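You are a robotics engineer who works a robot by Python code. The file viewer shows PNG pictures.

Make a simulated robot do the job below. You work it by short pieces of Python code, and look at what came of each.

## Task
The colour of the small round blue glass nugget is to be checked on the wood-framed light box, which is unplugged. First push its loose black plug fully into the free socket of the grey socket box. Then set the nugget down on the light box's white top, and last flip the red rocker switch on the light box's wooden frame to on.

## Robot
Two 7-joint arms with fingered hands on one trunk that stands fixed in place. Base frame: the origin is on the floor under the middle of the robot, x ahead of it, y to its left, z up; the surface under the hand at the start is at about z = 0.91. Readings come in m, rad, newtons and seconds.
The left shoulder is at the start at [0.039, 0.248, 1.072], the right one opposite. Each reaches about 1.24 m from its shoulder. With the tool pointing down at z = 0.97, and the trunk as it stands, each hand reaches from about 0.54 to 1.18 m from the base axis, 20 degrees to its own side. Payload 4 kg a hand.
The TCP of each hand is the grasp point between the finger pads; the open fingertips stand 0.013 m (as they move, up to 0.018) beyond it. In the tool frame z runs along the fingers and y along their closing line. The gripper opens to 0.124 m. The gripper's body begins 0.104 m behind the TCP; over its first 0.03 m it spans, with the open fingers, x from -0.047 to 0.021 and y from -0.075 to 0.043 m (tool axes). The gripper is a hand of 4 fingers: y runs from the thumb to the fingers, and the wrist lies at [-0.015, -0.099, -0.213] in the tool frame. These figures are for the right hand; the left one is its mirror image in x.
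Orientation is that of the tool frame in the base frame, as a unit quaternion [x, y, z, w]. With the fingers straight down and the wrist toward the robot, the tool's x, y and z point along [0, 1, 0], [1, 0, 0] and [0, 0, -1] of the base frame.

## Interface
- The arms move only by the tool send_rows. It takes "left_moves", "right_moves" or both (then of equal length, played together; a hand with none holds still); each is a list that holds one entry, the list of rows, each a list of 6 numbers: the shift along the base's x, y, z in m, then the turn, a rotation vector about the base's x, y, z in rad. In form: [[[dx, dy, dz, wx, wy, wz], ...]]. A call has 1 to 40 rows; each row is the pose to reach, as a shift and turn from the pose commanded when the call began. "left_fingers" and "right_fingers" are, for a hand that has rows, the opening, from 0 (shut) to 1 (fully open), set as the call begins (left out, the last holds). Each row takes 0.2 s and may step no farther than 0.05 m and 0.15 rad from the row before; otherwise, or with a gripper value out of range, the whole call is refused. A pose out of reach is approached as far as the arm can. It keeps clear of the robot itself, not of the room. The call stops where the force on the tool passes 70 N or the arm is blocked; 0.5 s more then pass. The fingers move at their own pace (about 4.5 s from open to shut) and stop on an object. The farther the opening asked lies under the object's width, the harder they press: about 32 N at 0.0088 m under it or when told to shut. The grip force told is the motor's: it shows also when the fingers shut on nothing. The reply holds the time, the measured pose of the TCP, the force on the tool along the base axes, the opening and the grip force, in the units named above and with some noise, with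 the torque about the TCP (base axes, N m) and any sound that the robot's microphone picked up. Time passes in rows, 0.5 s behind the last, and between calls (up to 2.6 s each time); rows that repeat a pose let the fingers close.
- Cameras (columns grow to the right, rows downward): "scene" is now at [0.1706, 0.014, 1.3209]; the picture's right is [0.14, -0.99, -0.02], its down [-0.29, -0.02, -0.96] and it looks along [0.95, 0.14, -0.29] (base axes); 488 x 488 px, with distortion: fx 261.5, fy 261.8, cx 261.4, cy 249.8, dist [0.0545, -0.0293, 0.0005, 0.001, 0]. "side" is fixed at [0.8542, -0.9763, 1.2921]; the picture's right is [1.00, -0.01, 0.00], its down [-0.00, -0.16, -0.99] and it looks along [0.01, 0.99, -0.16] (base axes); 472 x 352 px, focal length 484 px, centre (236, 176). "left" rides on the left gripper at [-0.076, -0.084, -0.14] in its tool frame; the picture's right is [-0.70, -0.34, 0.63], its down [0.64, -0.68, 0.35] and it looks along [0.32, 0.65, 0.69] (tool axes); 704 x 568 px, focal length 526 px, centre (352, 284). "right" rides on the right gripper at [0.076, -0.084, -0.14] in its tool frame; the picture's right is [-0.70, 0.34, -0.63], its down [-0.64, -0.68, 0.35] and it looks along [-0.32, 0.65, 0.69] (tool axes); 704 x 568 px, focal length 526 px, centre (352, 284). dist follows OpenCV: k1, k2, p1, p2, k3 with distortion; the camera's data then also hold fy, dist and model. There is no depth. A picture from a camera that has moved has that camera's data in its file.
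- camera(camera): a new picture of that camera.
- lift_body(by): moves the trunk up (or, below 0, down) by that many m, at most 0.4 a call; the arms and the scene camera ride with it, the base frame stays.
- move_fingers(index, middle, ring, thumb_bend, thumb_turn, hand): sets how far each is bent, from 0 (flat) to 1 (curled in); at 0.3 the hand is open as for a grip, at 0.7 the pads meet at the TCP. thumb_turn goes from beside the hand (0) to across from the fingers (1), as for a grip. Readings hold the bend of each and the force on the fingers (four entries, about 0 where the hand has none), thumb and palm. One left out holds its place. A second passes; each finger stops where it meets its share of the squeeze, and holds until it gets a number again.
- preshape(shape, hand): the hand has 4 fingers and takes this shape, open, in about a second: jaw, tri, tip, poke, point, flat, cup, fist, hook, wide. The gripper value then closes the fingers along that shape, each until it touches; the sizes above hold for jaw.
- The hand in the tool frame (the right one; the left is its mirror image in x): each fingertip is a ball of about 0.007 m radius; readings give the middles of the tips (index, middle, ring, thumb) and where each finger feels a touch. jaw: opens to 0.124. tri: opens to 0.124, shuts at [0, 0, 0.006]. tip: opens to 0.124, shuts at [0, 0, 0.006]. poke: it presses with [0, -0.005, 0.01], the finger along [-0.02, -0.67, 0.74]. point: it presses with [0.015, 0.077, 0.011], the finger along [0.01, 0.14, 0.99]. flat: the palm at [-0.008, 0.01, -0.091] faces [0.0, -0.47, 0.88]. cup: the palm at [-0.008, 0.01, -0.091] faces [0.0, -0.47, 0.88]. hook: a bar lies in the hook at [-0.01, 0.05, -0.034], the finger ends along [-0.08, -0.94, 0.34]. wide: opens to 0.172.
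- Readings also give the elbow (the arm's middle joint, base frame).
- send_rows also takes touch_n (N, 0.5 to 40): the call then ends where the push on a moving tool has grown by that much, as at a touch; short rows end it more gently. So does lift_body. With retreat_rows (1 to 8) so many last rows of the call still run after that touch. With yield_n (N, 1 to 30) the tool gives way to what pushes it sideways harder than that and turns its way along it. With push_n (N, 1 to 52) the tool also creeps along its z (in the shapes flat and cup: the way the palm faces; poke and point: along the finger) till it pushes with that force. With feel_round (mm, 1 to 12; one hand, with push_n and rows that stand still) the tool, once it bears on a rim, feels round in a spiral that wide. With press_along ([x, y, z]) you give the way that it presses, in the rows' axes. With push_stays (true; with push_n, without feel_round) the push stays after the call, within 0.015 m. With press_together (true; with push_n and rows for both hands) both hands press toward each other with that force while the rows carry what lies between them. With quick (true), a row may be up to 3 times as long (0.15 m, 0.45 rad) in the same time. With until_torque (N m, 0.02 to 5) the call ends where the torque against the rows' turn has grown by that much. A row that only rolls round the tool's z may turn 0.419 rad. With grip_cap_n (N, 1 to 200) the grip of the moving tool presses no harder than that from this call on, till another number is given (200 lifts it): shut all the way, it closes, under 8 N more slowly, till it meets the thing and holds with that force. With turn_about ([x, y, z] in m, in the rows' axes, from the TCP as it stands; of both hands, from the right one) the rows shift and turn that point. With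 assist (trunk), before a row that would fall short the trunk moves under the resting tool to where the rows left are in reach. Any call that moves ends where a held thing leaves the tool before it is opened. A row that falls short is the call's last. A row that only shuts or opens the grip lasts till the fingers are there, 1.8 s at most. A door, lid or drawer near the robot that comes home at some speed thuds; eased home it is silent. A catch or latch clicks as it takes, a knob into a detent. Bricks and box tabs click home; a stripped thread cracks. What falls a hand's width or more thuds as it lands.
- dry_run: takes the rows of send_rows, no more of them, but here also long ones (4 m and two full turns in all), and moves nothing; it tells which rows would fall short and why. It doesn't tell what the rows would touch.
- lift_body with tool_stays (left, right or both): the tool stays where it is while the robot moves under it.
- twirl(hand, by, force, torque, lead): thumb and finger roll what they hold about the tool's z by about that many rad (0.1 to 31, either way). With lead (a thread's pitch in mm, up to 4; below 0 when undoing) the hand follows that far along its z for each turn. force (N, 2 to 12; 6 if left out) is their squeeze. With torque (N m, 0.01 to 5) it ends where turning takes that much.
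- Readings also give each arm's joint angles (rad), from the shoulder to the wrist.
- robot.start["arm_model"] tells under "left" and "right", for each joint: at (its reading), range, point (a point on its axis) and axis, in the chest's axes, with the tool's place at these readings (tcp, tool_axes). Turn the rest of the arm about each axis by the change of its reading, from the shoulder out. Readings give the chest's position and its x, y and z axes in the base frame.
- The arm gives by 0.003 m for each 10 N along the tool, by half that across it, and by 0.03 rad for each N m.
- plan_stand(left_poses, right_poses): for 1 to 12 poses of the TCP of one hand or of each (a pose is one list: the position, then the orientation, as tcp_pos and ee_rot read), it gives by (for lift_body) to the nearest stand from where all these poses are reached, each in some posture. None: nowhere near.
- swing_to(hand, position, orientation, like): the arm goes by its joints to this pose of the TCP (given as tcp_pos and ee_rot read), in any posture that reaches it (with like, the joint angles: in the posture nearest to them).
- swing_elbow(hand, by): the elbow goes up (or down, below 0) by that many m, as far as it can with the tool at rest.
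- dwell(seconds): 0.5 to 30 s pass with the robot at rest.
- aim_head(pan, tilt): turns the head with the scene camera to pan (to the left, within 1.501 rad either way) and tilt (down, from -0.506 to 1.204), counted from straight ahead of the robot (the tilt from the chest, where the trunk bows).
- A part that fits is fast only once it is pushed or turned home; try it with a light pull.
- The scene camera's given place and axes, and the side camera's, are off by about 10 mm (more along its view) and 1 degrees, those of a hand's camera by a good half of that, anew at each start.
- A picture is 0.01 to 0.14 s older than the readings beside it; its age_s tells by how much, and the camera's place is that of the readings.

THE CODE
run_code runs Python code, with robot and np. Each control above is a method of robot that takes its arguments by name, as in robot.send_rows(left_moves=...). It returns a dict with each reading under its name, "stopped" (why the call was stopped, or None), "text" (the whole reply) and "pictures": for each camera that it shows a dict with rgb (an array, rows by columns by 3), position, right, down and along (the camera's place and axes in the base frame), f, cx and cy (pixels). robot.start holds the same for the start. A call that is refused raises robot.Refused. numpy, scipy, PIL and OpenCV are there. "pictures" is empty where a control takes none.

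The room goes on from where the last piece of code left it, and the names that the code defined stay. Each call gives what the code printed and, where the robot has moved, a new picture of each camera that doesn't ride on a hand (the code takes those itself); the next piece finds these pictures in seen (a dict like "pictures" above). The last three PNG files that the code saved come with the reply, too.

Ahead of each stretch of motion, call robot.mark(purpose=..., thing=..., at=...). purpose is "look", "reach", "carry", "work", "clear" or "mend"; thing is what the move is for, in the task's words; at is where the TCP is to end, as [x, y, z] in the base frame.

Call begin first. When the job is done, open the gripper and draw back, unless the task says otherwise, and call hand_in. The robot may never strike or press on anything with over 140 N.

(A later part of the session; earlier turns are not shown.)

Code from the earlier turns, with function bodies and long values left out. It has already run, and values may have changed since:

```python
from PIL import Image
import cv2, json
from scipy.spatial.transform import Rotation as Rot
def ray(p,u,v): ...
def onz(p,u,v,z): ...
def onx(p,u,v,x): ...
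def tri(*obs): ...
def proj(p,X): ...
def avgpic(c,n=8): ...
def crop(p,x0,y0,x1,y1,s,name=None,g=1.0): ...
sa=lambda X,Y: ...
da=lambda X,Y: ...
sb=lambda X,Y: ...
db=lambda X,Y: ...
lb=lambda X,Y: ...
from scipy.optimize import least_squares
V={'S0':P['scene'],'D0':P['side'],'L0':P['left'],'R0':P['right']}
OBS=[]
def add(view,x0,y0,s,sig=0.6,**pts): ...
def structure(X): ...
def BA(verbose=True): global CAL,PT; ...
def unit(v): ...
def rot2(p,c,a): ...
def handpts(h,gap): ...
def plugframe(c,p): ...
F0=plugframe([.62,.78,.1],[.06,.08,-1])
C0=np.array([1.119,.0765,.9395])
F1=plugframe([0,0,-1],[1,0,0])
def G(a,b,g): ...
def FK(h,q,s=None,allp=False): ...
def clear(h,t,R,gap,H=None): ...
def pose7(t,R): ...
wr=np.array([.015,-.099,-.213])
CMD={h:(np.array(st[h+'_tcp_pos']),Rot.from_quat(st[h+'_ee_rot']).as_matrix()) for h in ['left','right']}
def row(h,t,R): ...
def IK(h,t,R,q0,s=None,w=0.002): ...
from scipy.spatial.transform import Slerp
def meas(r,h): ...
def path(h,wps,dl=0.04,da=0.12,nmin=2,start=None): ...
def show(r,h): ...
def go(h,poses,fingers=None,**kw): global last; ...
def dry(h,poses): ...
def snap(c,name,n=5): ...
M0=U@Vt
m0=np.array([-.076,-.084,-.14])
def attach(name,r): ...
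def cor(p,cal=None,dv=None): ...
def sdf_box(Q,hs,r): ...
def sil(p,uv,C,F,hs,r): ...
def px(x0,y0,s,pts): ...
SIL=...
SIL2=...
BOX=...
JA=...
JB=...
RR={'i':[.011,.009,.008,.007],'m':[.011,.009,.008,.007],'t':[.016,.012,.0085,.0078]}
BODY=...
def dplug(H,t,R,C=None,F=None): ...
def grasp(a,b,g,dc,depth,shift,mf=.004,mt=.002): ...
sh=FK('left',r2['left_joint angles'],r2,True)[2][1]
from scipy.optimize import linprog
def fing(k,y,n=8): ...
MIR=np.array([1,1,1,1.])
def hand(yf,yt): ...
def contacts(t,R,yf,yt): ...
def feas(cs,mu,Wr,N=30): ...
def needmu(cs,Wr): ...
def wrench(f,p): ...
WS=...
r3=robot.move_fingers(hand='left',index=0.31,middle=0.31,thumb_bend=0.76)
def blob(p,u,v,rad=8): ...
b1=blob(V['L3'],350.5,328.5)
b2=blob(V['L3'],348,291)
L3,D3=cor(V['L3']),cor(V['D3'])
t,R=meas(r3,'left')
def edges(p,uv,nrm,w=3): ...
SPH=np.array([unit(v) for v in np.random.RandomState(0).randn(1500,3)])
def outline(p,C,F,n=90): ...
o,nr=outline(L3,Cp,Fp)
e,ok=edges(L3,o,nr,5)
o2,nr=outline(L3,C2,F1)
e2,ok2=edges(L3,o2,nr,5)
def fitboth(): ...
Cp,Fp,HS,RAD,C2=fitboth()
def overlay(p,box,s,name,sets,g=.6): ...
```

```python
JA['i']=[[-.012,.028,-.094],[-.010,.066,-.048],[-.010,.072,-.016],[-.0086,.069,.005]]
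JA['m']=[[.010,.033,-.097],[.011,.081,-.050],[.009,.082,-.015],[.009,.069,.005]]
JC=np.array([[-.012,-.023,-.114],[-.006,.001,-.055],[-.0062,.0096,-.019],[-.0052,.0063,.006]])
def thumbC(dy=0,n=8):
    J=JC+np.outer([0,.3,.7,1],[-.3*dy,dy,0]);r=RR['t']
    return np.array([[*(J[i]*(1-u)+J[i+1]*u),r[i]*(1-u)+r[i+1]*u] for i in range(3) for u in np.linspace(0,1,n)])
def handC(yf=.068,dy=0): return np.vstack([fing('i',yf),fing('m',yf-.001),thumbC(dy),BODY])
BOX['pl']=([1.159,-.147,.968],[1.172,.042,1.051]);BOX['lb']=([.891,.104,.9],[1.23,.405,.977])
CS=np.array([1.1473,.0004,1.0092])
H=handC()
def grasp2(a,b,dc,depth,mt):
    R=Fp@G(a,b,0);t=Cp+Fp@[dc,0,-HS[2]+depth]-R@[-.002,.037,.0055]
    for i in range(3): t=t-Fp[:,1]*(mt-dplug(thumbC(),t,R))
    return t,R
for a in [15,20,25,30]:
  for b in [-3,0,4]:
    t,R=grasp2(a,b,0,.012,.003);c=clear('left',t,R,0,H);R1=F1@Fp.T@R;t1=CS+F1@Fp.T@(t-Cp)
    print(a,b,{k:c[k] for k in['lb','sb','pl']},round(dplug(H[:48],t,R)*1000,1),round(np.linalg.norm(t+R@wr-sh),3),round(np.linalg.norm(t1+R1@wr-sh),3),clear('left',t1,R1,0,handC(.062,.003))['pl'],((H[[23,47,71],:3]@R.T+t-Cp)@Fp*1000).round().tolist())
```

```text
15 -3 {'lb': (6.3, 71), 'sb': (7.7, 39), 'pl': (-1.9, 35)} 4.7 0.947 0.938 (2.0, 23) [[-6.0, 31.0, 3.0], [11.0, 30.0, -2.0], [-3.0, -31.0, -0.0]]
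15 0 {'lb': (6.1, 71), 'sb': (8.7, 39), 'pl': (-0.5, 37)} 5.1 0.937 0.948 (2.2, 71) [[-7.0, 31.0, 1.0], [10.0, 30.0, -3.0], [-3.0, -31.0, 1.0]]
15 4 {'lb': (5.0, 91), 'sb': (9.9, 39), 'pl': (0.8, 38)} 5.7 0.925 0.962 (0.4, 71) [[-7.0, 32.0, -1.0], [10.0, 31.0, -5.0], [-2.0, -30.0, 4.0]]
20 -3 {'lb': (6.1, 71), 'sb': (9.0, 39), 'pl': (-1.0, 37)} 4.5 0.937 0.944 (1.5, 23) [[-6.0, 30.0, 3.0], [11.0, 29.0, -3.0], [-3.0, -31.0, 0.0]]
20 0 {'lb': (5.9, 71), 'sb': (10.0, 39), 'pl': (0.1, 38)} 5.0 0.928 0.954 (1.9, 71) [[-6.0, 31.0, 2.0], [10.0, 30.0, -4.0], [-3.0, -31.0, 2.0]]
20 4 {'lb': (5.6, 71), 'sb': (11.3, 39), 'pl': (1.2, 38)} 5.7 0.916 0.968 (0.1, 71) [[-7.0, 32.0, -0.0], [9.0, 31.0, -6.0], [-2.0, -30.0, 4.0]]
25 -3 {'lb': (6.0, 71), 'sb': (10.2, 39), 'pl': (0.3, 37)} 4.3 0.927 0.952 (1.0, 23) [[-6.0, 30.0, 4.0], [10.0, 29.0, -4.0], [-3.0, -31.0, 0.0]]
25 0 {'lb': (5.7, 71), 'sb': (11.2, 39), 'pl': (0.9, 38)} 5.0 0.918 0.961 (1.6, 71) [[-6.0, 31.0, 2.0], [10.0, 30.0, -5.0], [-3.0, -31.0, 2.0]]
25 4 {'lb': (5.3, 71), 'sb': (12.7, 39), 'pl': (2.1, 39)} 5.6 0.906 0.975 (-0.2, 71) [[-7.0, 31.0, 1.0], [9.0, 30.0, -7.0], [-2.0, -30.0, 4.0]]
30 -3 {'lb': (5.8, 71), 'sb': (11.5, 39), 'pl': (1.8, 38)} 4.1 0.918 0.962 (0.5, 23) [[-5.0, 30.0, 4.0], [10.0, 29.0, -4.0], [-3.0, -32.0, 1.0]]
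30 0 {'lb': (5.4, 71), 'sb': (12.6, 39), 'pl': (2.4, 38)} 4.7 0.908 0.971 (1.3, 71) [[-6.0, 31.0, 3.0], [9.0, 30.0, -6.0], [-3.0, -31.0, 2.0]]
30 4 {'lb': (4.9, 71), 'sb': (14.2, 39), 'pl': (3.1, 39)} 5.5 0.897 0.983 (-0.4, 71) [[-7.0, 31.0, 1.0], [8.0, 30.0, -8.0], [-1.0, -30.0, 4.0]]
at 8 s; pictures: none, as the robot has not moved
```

```python
def grasp2(a,b,g,dc,depth,mt):
    R=Fp@G(a,b,g);t=Cp+Fp@[dc,0,-HS[2]+depth]-R@[-.003,.037,.0055]
    for i in range(3): t=t-Fp[:,1]*(mt-dplug(thumbC(),t,R))
    return t,R
for a in [18,22,26]:
  for b in [-3,0]:
   for g in [4,8]:
    t,R=grasp2(a,b,g,-.002,.0115,.003);c=clear('left',t,R,0,H);R1=F1@Fp.T@R;t1=CS+F1@Fp.T@(t-Cp)
    print(a,b,g,{k:c[k] for k in['lb','sb','pl']},round(dplug(H[:48],t,R)*1000,1),round(np.linalg.norm(t+R@wr-sh),3),round(np.linalg.norm(t1+R1@wr-sh),3),clear('left',t1,R1,0,handC(.062,.003))['pl'],((H[[23,47,71],:3]@R.T+t-Cp)@Fp*1000).round().tolist())
tg,Rg=grasp2(22,-1,6,-.002,.0115,.003)
for d in [.08,.06,.04,.03,.02,.015,.01,.005,0]:
    t=tg-d*Rg[:,2];c=clear('left',t,Rg,0,H);print(d,{k:c[k] for k in['lb','sb','pl']},round(dplug(H[:48],t,Rg)*1000,1),round(dplug(H[48:],t,Rg)*1000,1))
print(tg,Rg[:,2],CMD['left'][0])
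```

```text
18 -3 4 {'lb': (5.8, 71), 'sb': (10.3, 39), 'pl': (-0.2, 37)} 5.8 0.943 0.941 (2.5, 23) [[-9.0, 31.0, 2.0], [8.0, 31.0, -3.0], [-2.0, -31.0, -1.0]]
18 -3 8 {'lb': (4.3, 71), 'sb': (11.9, 39), 'pl': (1.6, 38)} 5.5 0.945 0.941 (2.5, 23) [[-11.0, 30.0, 2.0], [5.0, 32.0, -3.0], [-0.0, -30.0, -1.0]]
18 0 4 {'lb': (5.5, 71), 'sb': (11.3, 39), 'pl': (0.5, 38)} 6.2 0.934 0.951 (2.8, 71) [[-10.0, 31.0, 1.0], [7.0, 31.0, -5.0], [-2.0, -30.0, 1.0]]
18 0 8 {'lb': (4.0, 71), 'sb': (12.9, 39), 'pl': (2.1, 38)} 5.8 0.937 0.951 (2.8, 71) [[-12.0, 31.0, 1.0], [5.0, 32.0, -5.0], [0.0, -30.0, 1.0]]
22 -3 4 {'lb': (5.7, 71), 'sb': (11.3, 39), 'pl': (1.0, 38)} 5.8 0.934 0.947 (2.2, 23) [[-9.0, 31.0, 3.0], [7.0, 31.0, -4.0], [-2.0, -31.0, -1.0]]
22 -3 8 {'lb': (4.3, 71), 'sb': (13.0, 39), 'pl': (2.8, 38)} 5.6 0.935 0.947 (2.2, 23) [[-11.0, 30.0, 3.0], [5.0, 32.0, -4.0], [-0.0, -30.0, -1.0]]
22 0 4 {'lb': (5.4, 71), 'sb': (12.4, 39), 'pl': (1.7, 38)} 6.1 0.925 0.956 (2.6, 71) [[-10.0, 31.0, 1.0], [7.0, 31.0, -5.0], [-2.0, -30.0, 1.0]]
22 0 8 {'lb': (3.9, 71), 'sb': (14.1, 39), 'pl': (3.5, 38)} 5.9 0.927 0.957 (2.6, 71) [[-12.0, 31.0, 1.0], [5.0, 32.0, -5.0], [0.0, -30.0, 1.0]]
26 -3 4 {'lb': (5.7, 71), 'sb': (12.4, 39), 'pl': (2.3, 38)} 5.7 0.925 0.954 (1.8, 23) [[-9.0, 31.0, 3.0], [7.0, 31.0, -5.0], [-2.0, -31.0, -0.0]]
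26 -3 8 {'lb': (4.3, 71), 'sb': (14.1, 39), 'pl': (4.0, 38)} 5.6 0.925 0.954 (1.8, 23) [[-11.0, 30.0, 3.0], [5.0, 32.0, -5.0], [-0.0, -30.0, -0.0]]
26 0 4 {'lb': (5.3, 71), 'sb': (13.5, 39), 'pl': (3.1, 38)} 6.1 0.916 0.963 (2.5, 71) [[-9.0, 31.0, 2.0], [6.0, 31.0, -6.0], [-2.0, -30.0, 1.0]]
26 0 8 {'lb': (3.9, 71), 'sb': (15.2, 39), 'pl': (4.9, 38)} 5.9 0.917 0.963 (2.5, 71) [[-12.0, 31.0, 2.0], [4.0, 32.0, -6.0], [1.0, -30.0, 1.0]]
0.08 {'lb': (46.3, 71), 'sb': (36.1, 39), 'pl': (24.1, 39)} 58.8 57.4
0.06 {'lb': (30.6, 71), 'sb': (30.3, 39), 'pl': (18.3, 39)} 39.4 38.5
0.04 {'lb': (19.7, 71), 'sb': (24.5, 39), 'pl': (12.5, 39)} 21.0 21.1
0.03 {'lb': (16.0, 71), 'sb': (21.6, 39), 'pl': (9.6, 39)} 12.9 13.3
0.02 {'lb': (12.2, 71), 'sb': (18.7, 39), 'pl': (6.7, 39)} 7.0 7.2
0.015 {'lb': (10.4, 71), 'sb': (17.2, 39), 'pl': (5.2, 39)} 5.8 5.4
0.01 {'lb': (8.5, 71), 'sb': (15.8, 39), 'pl': (3.8, 39)} 5.7 4.5
0.005 {'lb': (6.6, 71), 'sb': (14.3, 39), 'pl': (2.6, 39)} 5.8 3.8
0 {'lb': (4.8, 71), 'sb': (12.9, 39), 'pl': (2.3, 38)} 5.9 3.0
[1.0902 0.0968 0.9481] [ 0.2907  0.3741 -0.8807] [1.0699 0.0356 1.0298]
at 8 s; pictures: none, as the robot has not moved
```

```python
tg,Rg=grasp2(25,0,6,-.002,.0115,.003)
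robot.mark(purpose='reach',thing='loose black plug',at=[float(x) for x in tg])
ps=path('left',[(tg-.055*Rg[:,2],Rg),(tg-.022*Rg[:,2],Rg)],dl=.02);ps.append(ps[-1])
print([min(v[0] for v in clear('left',t,R,0,H).values()) for t,R in ps]);dry('left',ps)
r4=go('left',ps)
snap('left','L4');snap('side','D4');attach('L4',r4);L4=cor(V['L4']);print(V['L4']['given']-V['L4']['position'])
overlay(L4,(0,0,704,568),2,'a.png',[(outline(L4,Cp,Fp)[0],(0,255,0)),(proj(L4,[PT['h1'],PT['h2'],PT['p1BL']]),(255,0,0))])
crop(V['D4'],300,180,400,280,10,'b.png',0.8)
```

```text
[25.8, 24.7, 22.8, 20.7, 16.8, 12.0, 9.5, 9.5]
8 every row is in reach
t 10.2 stopped: None
   tcp_pos [1.0824, 0.0886, 0.9687]
   ee_rot [0.889, 0.372, 0.239, -0.118]
   wrist_force [0.2, 0.3, -0.8]
   moment [0.02, 0.02, 0.0]
   grip_width 0.0464
   gripper_force 0.1
   bend [0.31, 0.31, 0.95, 0.75, 1.0]
   finger forces [0.1, 0.1, 0.0, 0.1, 0.1, 0.0]
   fingertips [[-0.0087, 0.0684, 0.0045], [0.0089, 0.0669, 0.0049], [0.0244, -0.0094, -0.0667], [-0.0052, 0.0063, 0.006]]
   joint angles [2.023, 0.297, -1.428, 1.004, 1.169, -1.148, -0.197]
   elbow [0.568, 0.3659, 1.051]
  > left joints allow a turn about the tool's z of: [0.873, -2.269]
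   err [-0.0004  0.0005  0.0024] [-0.0052  0.0009 -0.0065]
[-0.0007 -0.0019 -0.0008]
at 10 s; pictures: scene, side, a.png, b.png
```

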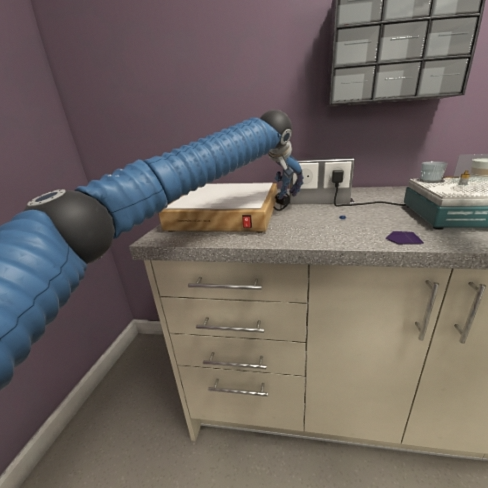

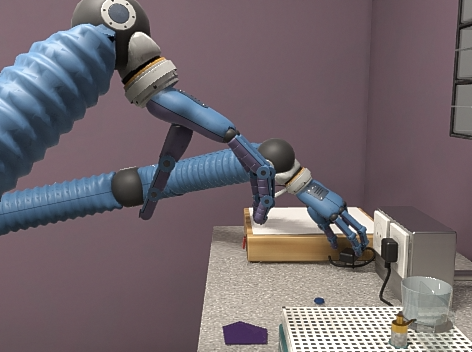

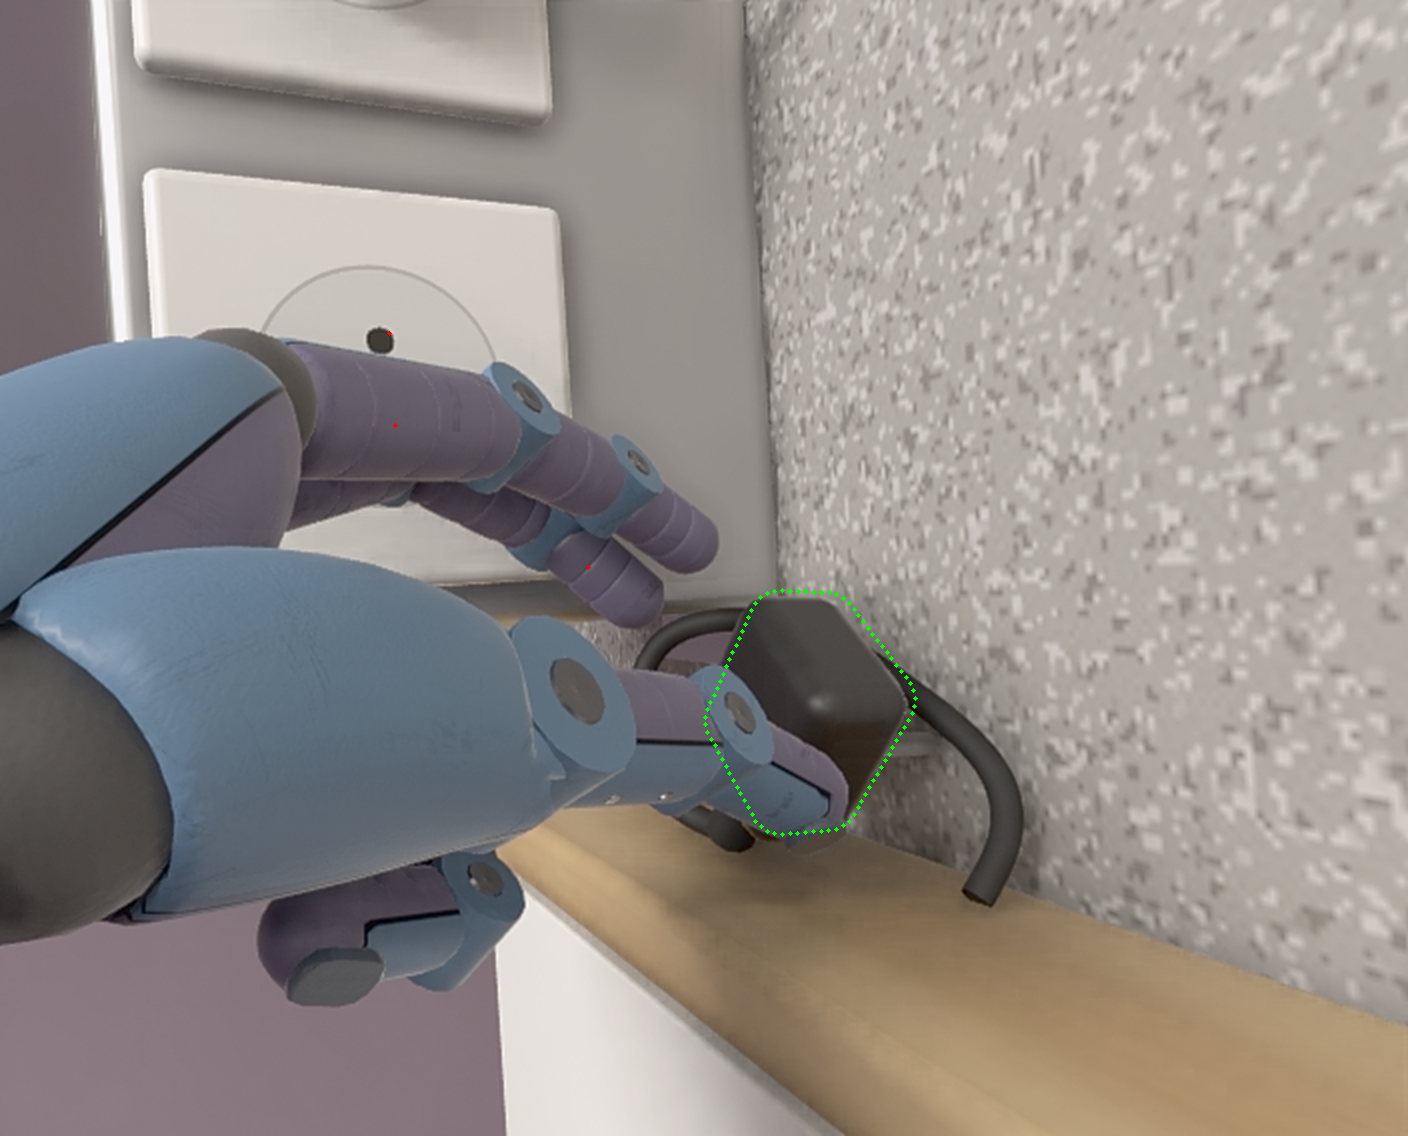

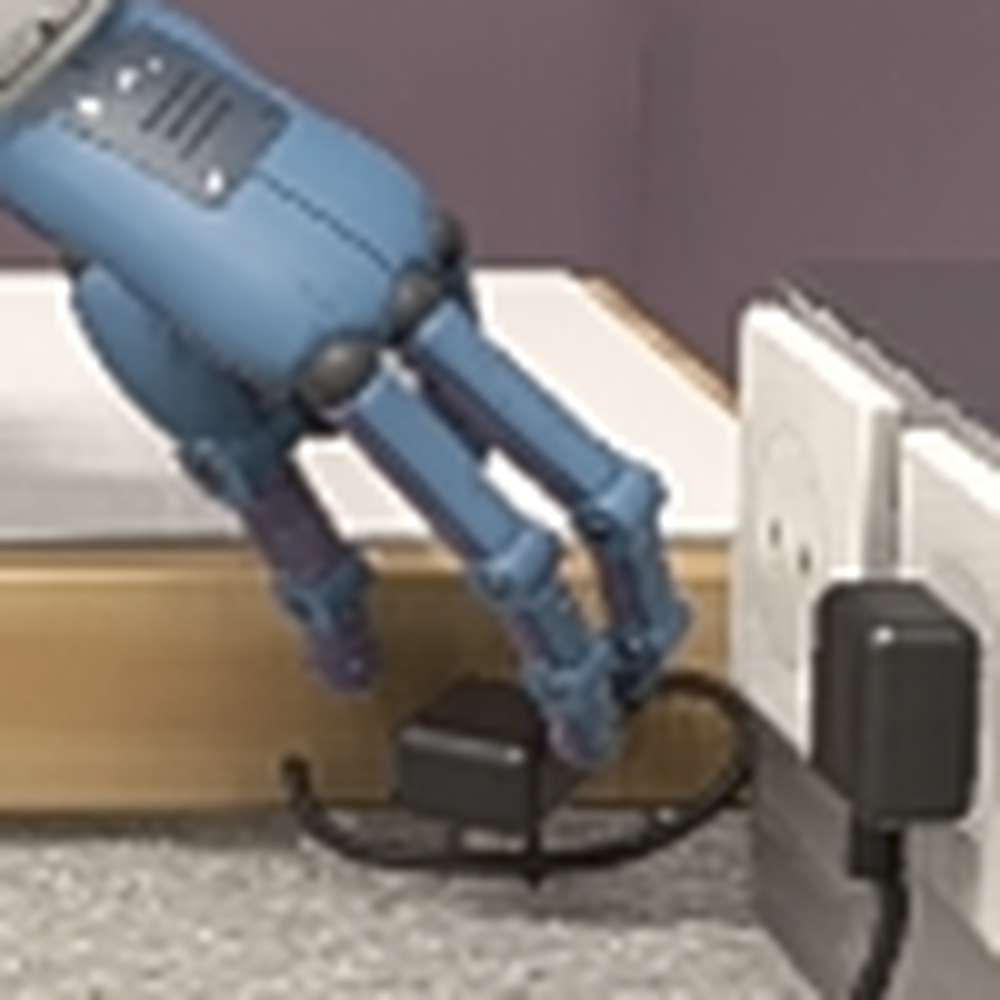

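```python
g4=robot.camera(camera='left')['pictures']['left'];g4['cam']='left'
Mg=np.stack([g4['right'],g4['down'],g4['along']],1);t,R=meas(r4,'left')
print('given tool pose',g4['position']-Mg@M0.T@m0,'read',t,'cmd',CMD['left'][0],Rot.from_matrix(Mg@M0.T@R.T).as_rotvec())
b=blob(V['L4'],190,170,10);print(b,proj(cor(g4),PT['h2']),proj(L4,PT['h2']))
d=robot.dry_run(left_moves=[[[0]*6]]);print(d.keys(),d['text'])
o,nr=outline(L4,Cp,Fp);e,ok=edges(L4,o+[-4.5,3.5],nr,3)
ok&=(e[:,1]<325)|((e[:,0]>427))
def f(x): return np.r_[sil(L4,e[ok],Cp+x,Fp,HS,RAD),(proj(L4,PT['h2']+x)[0]-b[:2]),x/.002]
s=least_squares(f,np.zeros(3),x_scale=.01,jac='3-point',loss='cauchy',f_scale=1);print(s.x,s.fun.round(1));off=s.x
D4=cor(V['D4']);tips=np.array(r4['left_fingertips'])@R.T+t
print((proj(D4,tips)-[300,180])*10,(proj(D4,tips-off)-[300,180])*10)
overlay(D4,(300,180,400,280),10,'b.png',[(outline(D4,Cp,Fp)[0],(0,255,0)),(proj(D4,H[:72,:3]@R.T+t-off),(255,0,0))],.8)
overlay(L4,(300,250,530,470),5,'a.png',[(outline(L4,Cp+off,Fp)[0],(0,255,0)),(e[ok],(255,0,0))])
```

```text
given tool pose [1.0816 0.0871 0.9678] read [1.0824 0.0886 0.9687] cmd [1.0828 0.0881 0.9663] [0.0021 0.0009 0.0015]
(np.float64(190.20113636363635), np.float64(170.61704545454546), np.float32(6.5660863)) [[192.0501 170.7719]] [[194.9369 166.9368]]
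dict_keys(['stopped', 'text', 'every row is in reach', 'left fingertips at the last pose, as now bent (base frame)', 'pictures']) every row is in reach
left fingertips at the last pose, as now bent (base frame): [[1.127, 0.038, 0.957], [1.137, 0.049, 0.966], [1.066, 0.083, 1.038], [1.086, 0.083, 0.96]]
[0.0008 0.0013 0.0021] [-0.   0.5  0.5  0.1  0.2 -0.3  0.4  0.7  0.3  0.4  1.9  0.4  0.1 -0.1
 -0.2 -0.5  0.2  0.3  0.5  0.6  0.7 -0.1  0.1 -0.2 -0.3 -0.3 -0.2 -0.3
 -0.2 -0.2  2.6 -0.1 -0.1  0.1  0.  -0.6 -0.4  0.4  0.6  1.1]
[[583.0664 726.4741]
 [614.9936 671.02  ]
 [277.9526 317.0219]
 [346.749  652.7045]] [[580.6532 737.6535]
 [612.6319 682.0418]
 [275.3506 327.5166]
 [344.2338 663.3679]]
at 10 s; pictures: scene, side, b.png, a.png
```

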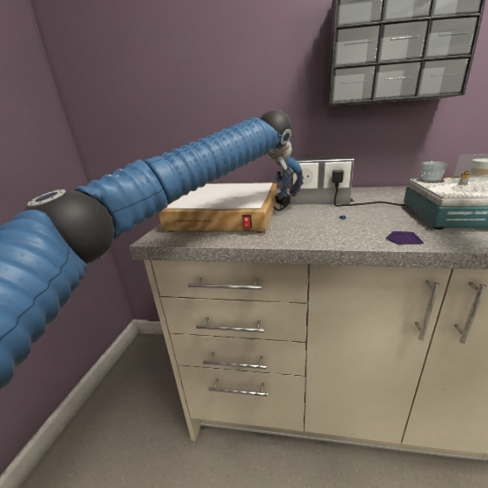

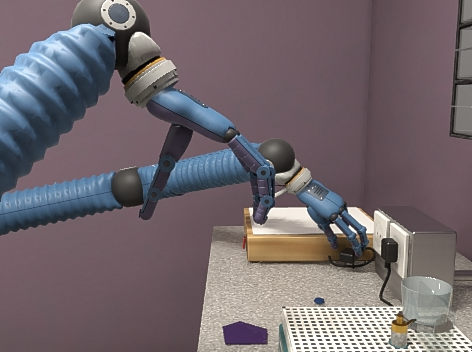

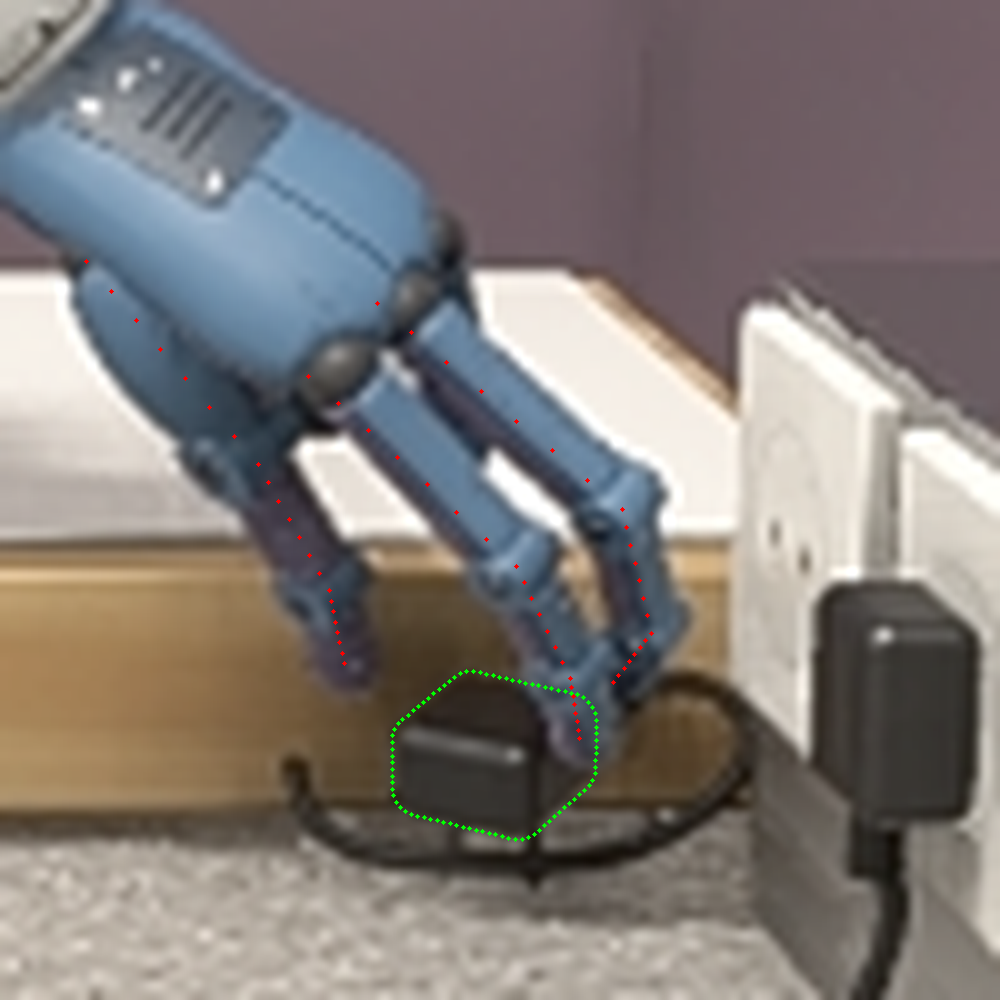

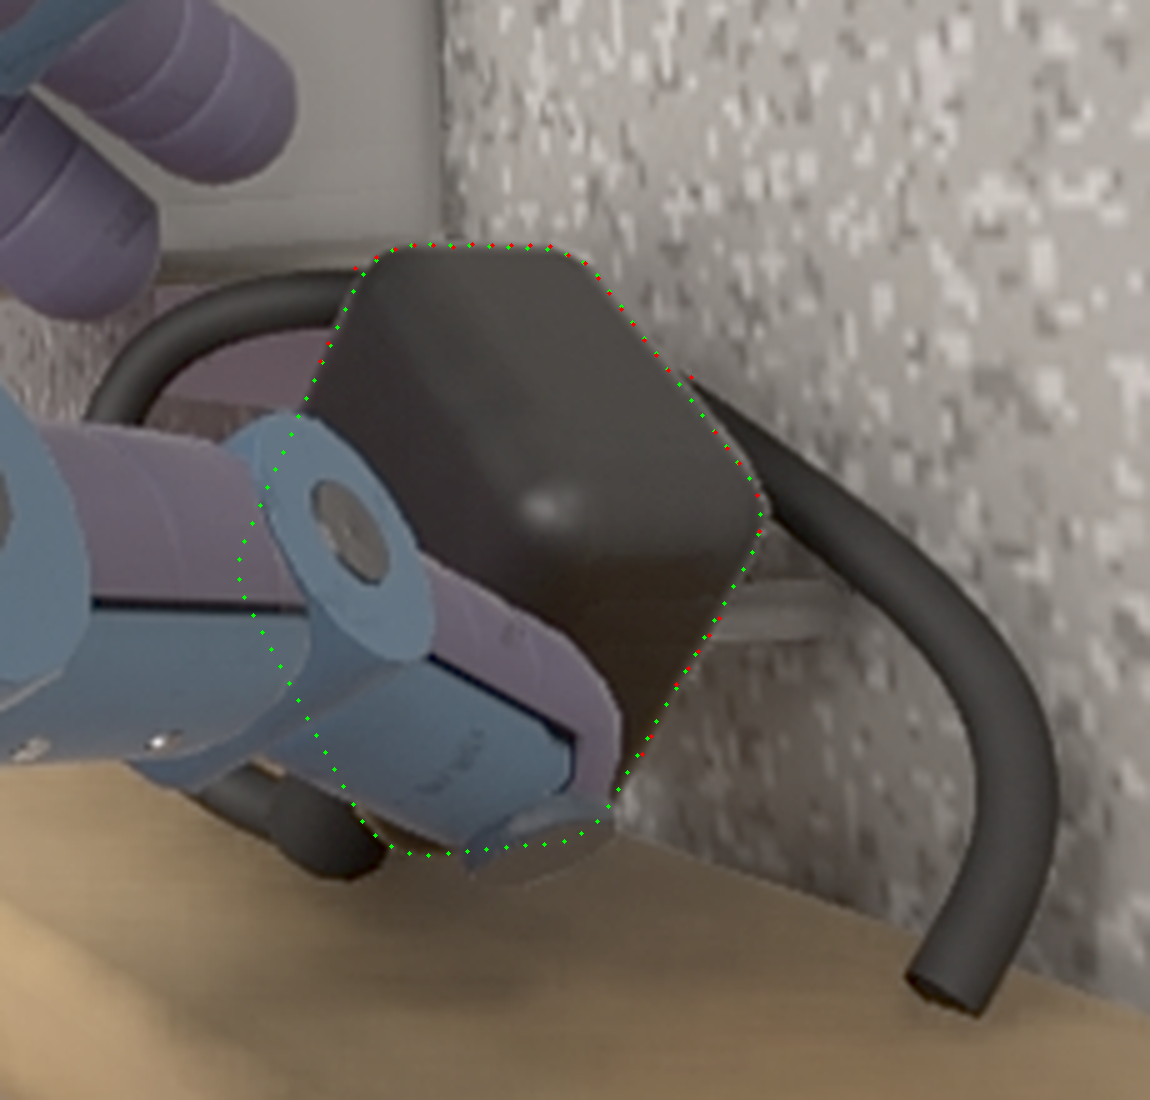

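```python
ps=path('left',[(tg+[.0008,.0005,-.0003],Rg)],dl=.006)
r5=go('left',ps,touch_n=5)
snap('left','L5');snap('side','D5');V['L5']['g']=dict(V['L5']);attach('L5',r5)
if not r5['stopped'] and max(r5['left_finger forces'])<1:
    r6=robot.move_fingers(hand='left',index=0.42,middle=0.42,thumb_bend=0.80);show(r6,'left');print(r6['text'])
    snap('left','L6');snap('side','D6');V['L6']['g']=dict(V['L6']);attach('L6',r6)
    crop(V['L6'],200,150,560,470,4,'b.png',.55);crop(V['D6'],300,180,400,280,10,'c.png',0.7)
crop(V['L5'],200,150,560,470,4,'a.png',.55)
```

```text
t 11.9 stopped: None
   tcp_pos [1.0899, 0.0979, 0.9478]
   ee_rot [0.889, 0.372, 0.239, -0.118]
   wrist_force [-0.2, -0.4, 0.6]
   moment [0.01, -0.05, 0.0]
   grip_width 0.0464
   gripper_force 0.1
   bend [0.31, 0.31, 0.95, 0.75, 1.0]
   finger forces [0.0, 0.0, 0.0, 0.0, 0.0, 0.0]
   fingertips [[-0.0087, 0.0684, 0.0045], [0.0089, 0.0669, 0.0049], [0.0244, -0.0094, -0.0667], [-0.0052, 0.0063, 0.006]]
   joint angles [2.007, 0.304, -1.447, 0.993, 1.175, -1.117, -0.204]
   elbow [0.5665, 0.3666, 1.0454]
  > left joints allow a turn about the tool's z of: [0.873, -2.269]
   err [-0.0011  0.0007  0.0006] [-0.0052  0.0009 -0.0065]
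t 13.2 stopped: None
   tcp_pos [1.0893, 0.097, 0.949]
   ee_rot [0.89, 0.371, 0.239, -0.118]
   wrist_force [2.6, -2.4, 0.1]
   moment [-0.01, -0.01, -0.08]
   grip_width 0.031
   gripper_force 18.8
   bend [0.38, 0.39, 0.95, 0.78, 1.0]
   finger forces [11.7, 8.5, 0.0, 0.0, 17.7, 0.0]
   fingertips [[-0.0075, 0.0557, 0.0048], [0.0088, 0.0544, 0.0044], [0.0244, -0.0094, -0.0667], [-0.0073, 0.0093, 0.005]]
   joint angles [2.005, 0.304, -1.445, 0.993, 1.176, -1.115, -0.208]
   elbow [0.5665, 0.3666, 1.0454]
  > left_touch: [[-0.0093, 0.0516, 0.0051], [0.0073, 0.0494, 0.0052], -, [-0.006, 0.0164, -0.002]]
time: 13.2
left_tcp_pos: [1.0893, 0.097, 0.949]
left_ee_rot: [0.89, 0.371, 0.239, -0.118]
left_wrist_force: [2.6, -2.4, 0.1]
left_mean force: [1.02, -1.14, 0.08]
left_moment: [-0.01, -0.01, -0.08]
left_grip_width: 0.031
left_gripper_force: 18.8
left_shape: fingers
left_bend: [0.38, 0.39, 0.95, 0.78, 1.0]
left_finger forces: [11.7, 8.5, 0.0, 0.0, 17.7, 0.0]
left_fingertips: [[-0.0075, 0.0557, 0.0048], [0.0088, 0.0544, 0.0044], [0.0244, -0.0094, -0.0667], [-0.0073, 0.0093, 0.005]]
left_touch: [[-0.0093, 0.0516, 0.0051], [0.0073, 0.0494, 0.0052], -, [-0.006, 0.0164, -0.002]]
left_joint angles: [2.005, 0.304, -1.445, 0.993, 1.176, -1.115, -0.208]
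left_elbow: [0.5665, 0.3666, 1.0454]
right_tcp_pos: [0.8142, -0.3927, 1.1513]
right_ee_rot: [0.707, 0.707, 0.0, -0.001]
right_wrist_force: [-0.2, -0.5, 0.5]
right_mean force: [0.06, 0.08, -0.19]
right_moment: [0.0, -0.03, -0.02]
right_grip_width: 0.1238
right_gripper_force: 0.1
right_shape: jaw
right_bend: [0.3, 0.3, 0.3, 0.3, 0.98]
right_finger forces: [0.0, 0.1, 0.0, 0.0, 0.1, 0.0]
right_fingertips: [[0.0072, 0.0687, 0.0049], [-0.0084, 0.0686, 0.0049], [-0.0264, 0.0706, 0.0002], [0.0006, -0.0696, 0.0015]]
right_joint angles: [2.04, 0.852, -0.984, 1.517, -1.887, 1.772, -2.597]
right_elbow: [0.4237, -0.6191, 1.0499]
trunk travel left (down, up): [-0.134, 0.344]
chest position: [0.0358, -0.0023, 0.9694]
chest axes: [[0.959, 0.0006, -0.2833], [0.0001, 1.0, 0.0024], [0.2833, -0.0023, 0.959]]
head pan, tilt: [0.138, 0.15]
at 13 s; pictures: scene, side, b.png, c.png, a.png
```

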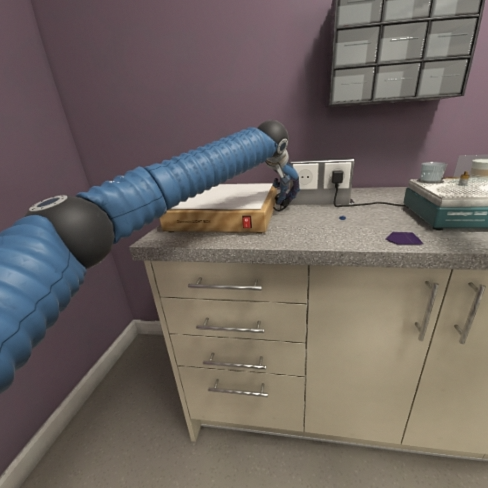

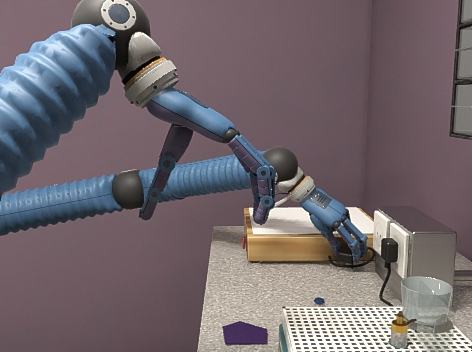

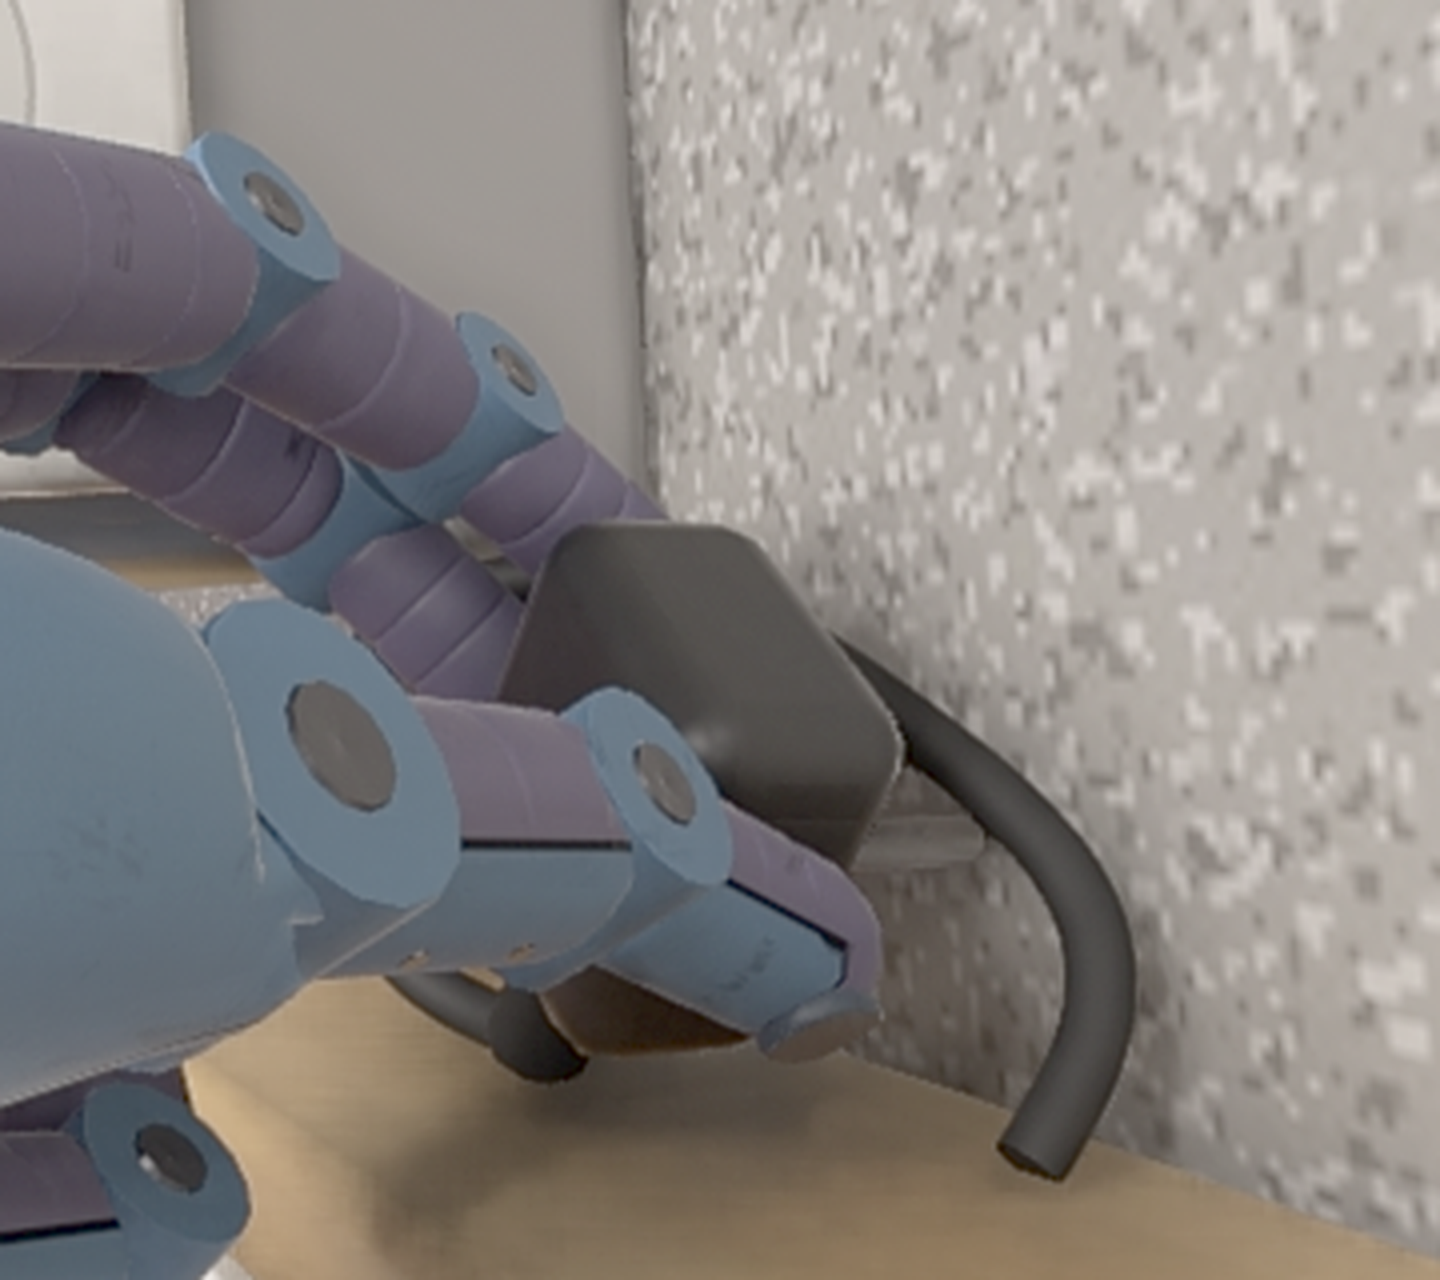

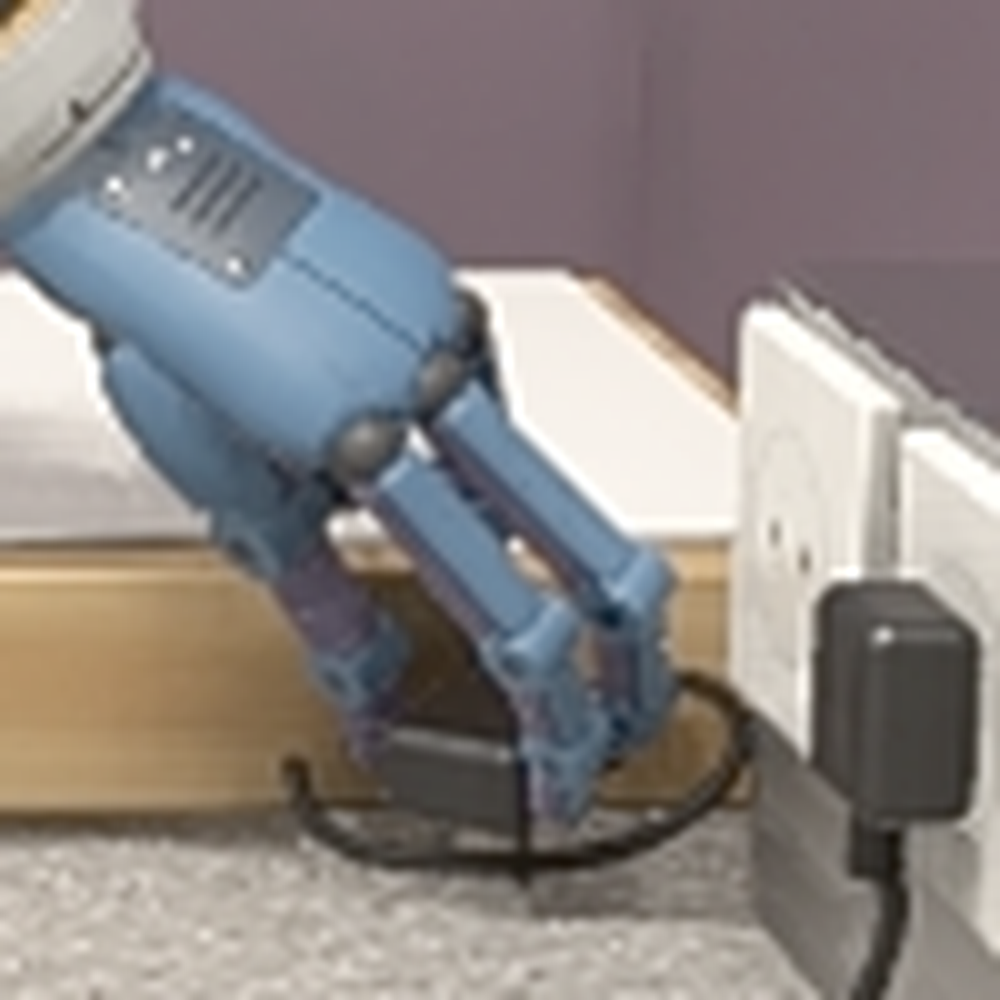

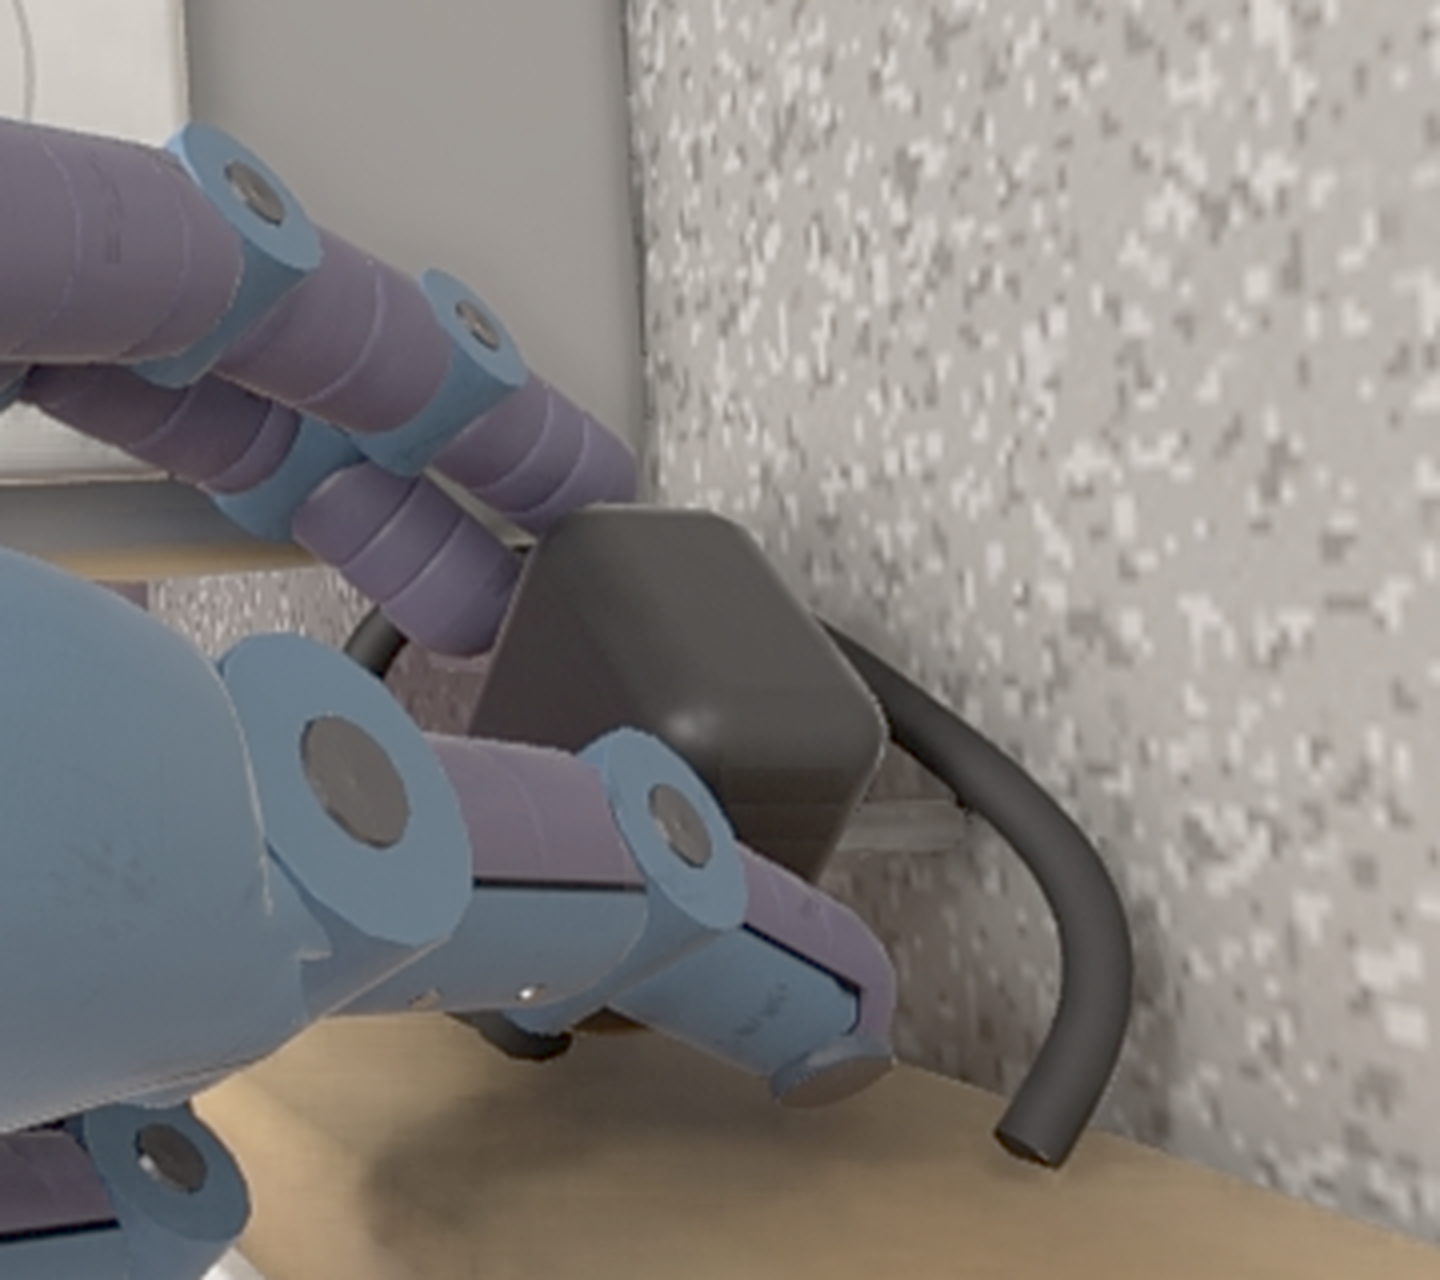

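```python
def toolcam(name): q=cor(V['T']);q['rgb']=V[name]['rgb'];return q
def pins(C,F,l=.019): return np.array([C+F@[0,s*.0095,HS[2]+l] for s in(1,-1)])
def pinline(C,F): return np.vstack([pins(C,F,l) for l in np.linspace(0,.019,8)])
def thumbmask(uv,r,pad=1.35):
    T=cor(V['T']);Hh=thumbC(r['left_fingertips'][3][1]-.0063,20);c=proj(T,Hh[:,:3]);rad=Hh[:,3]*pad*T['f']/((Hh[:,:3]-T['position'])@T['along'])
    return (np.linalg.norm(uv[:,None]-c[None],axis=2)<rad).any(1)
def fit_in_hand(name,C,F,r,w=4,extra=None):
    T=toolcam(name);tips=np.array(r['left_fingertips']);Ci,Fi=C,F
    for it,ww in enumerate([w,2.5]):
        o,nr=outline(T,C,F,140);e,ok=edges(T,o,nr,ww);ok&=~thumbmask(o,r)
        def f(x):
            c,ff=Ci+x[:3],Rot.from_rotvec(x[3:]).as_matrix()@Fi
            return np.r_[sil(T,e[ok],c,ff,HS,RAD),x[:3]/.003,x[3:]/.15,extra(T,c,ff) if extra else []]
        s=least_squares(f,np.zeros(6),x_scale=[.001]*3+[.03]*3,jac='3-point',loss='cauchy',f_scale=[1.5,.5][it]);C,F=Ci+s.x[:3],Rot.from_rotvec(s.x[3:]).as_matrix()@Fi
    print('shift',s.x[:3],'turn deg (c,w,p)',np.degrees(Fi.T@s.x[3:]),'res',np.median(np.abs(s.fun)),ok.sum())
    return C,F,e[ok]
t,R=meas(r6,'left');Ch=R.T@(Cp-t)-[0,.002,0];Fh=R.T@Fp
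Ch,Fh,e=fit_in_hand('L6',Ch,Fh,r6,6);print(Ch,Fh,(np.array(r6['left_fingertips'])-Ch)@Fh)
T=toolcam('L6');overlay(T,(270,230,500,450),5,'a.png',[(outline(T,Ch,Fh)[0],(0,255,0)),(e,(255,0,0)),(proj(T,pinline(Ch,Fh)),(0,0,255))])
def tcp_of(C,F): R=F@Fh.T;return C-R@Ch,R
def plug_of(t,R): return t+R@Ch,R@Fh
Cc,Fc=plug_of(*CMD['left']);sl=Slerp([0,1],Rot.from_matrix([Fc,F1]))
Cpre=CS-[.019+.014,0,0]
pp=path('left',[(Cc+[-.008,-.008,.032],Fc),(np.array([1.095,.035,1.0]),sl(.4).as_matrix()),(np.array([1.102,.005,1.008]),sl(.88).as_matrix()),(Cpre,F1)],dl=.015,da=.125,start=(Cc,Fc))
ps=[tcp_of(*p) for p in pp];ps.append(ps[-1]);Hc=handC(.055,.003)
for (t,R),(C,F) in zip(ps,pp):
    c=clear('left',t,R,0,Hc);k=min(c,key=lambda k:c[k][0]);print(C,k,c[k],round(np.linalg.norm(C+F[:,0]*.032-[1.079,.104,.929]),3))
dry('left',ps+[tcp_of(CS+[.015,0,0],F1)])
```

```text
shift [ 0.     -0.0011 -0.0015] turn deg (c,w,p) [-0.7861 -3.32    0.2908] res 0.13878005369373894 45
[-0.0015  0.0339  0.0068] [[ 0.8772  0.1032 -0.4688]
 [-0.1079  0.994   0.0168]
 [ 0.4678  0.0359  0.8831]] [[-0.0086  0.021   0.0014]
 [ 0.0057  0.0214 -0.0066]
 [-0.007  -0.043  -0.0778]
 [-0.0033 -0.0251  0.0007]]
[1.1156 0.0745 0.9449] lb (7.8, 71) 0.059
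[1.113  0.0723 0.9559] lb (10.1, 71) 0.061
[1.1097 0.0688 0.969 ] lb (13.6, 71) 0.066
[1.1072 0.0651 0.9755] pl (16.3, 39) 0.067
[1.1048 0.0612 0.9808] pl (18.0, 39) 0.068
[1.1025 0.0571 0.9854] pl (20.1, 39) 0.068
[1.1003 0.053  0.9892] pl (22.4, 39) 0.068
[1.0984 0.0488 0.9925] pl (25.0, 39) 0.069
[1.0969 0.0447 0.9952] pl (27.8, 39) 0.069
[1.0957 0.0408 0.9974] pl (30.5, 39) 0.07
[1.0951 0.0371 0.9992] pl (33.2, 39) 0.071
[1.095  0.0336 1.0005] pl (35.8, 39) 0.073
[1.0951 0.0302 1.0017] pl (38.5, 39) 0.074
[1.0954 0.0268 1.0028] pl (39.5, 23) 0.077
[1.0958 0.0234 1.0037] pl (39.8, 23) 0.079
[1.0963 0.0202 1.0045] pl (40.2, 23) 0.082
[1.097  0.0171 1.0053] pl (40.7, 23) 0.086
[1.0979 0.0141 1.0059] pl (41.2, 23) 0.09
[1.0988 0.0112 1.0065] pl (41.7, 23) 0.094
[1.1    0.0086 1.0071] pl (42.2, 23) 0.099
[1.1013 0.0062 1.0077] pl (42.7, 23) 0.103
[1.1032 0.004  1.0083] pl (42.6, 23) 0.108
[1.1082 0.0021 1.0088] pl (39.6, 23) 0.114
[1.1123 0.0009 1.0091] pl (36.8, 23) 0.118
[1.1143 0.0004 1.0092] pl (35.5, 23) 0.12
27 every row is in reach
at 13 s; pictures: scene, side, a.png
```

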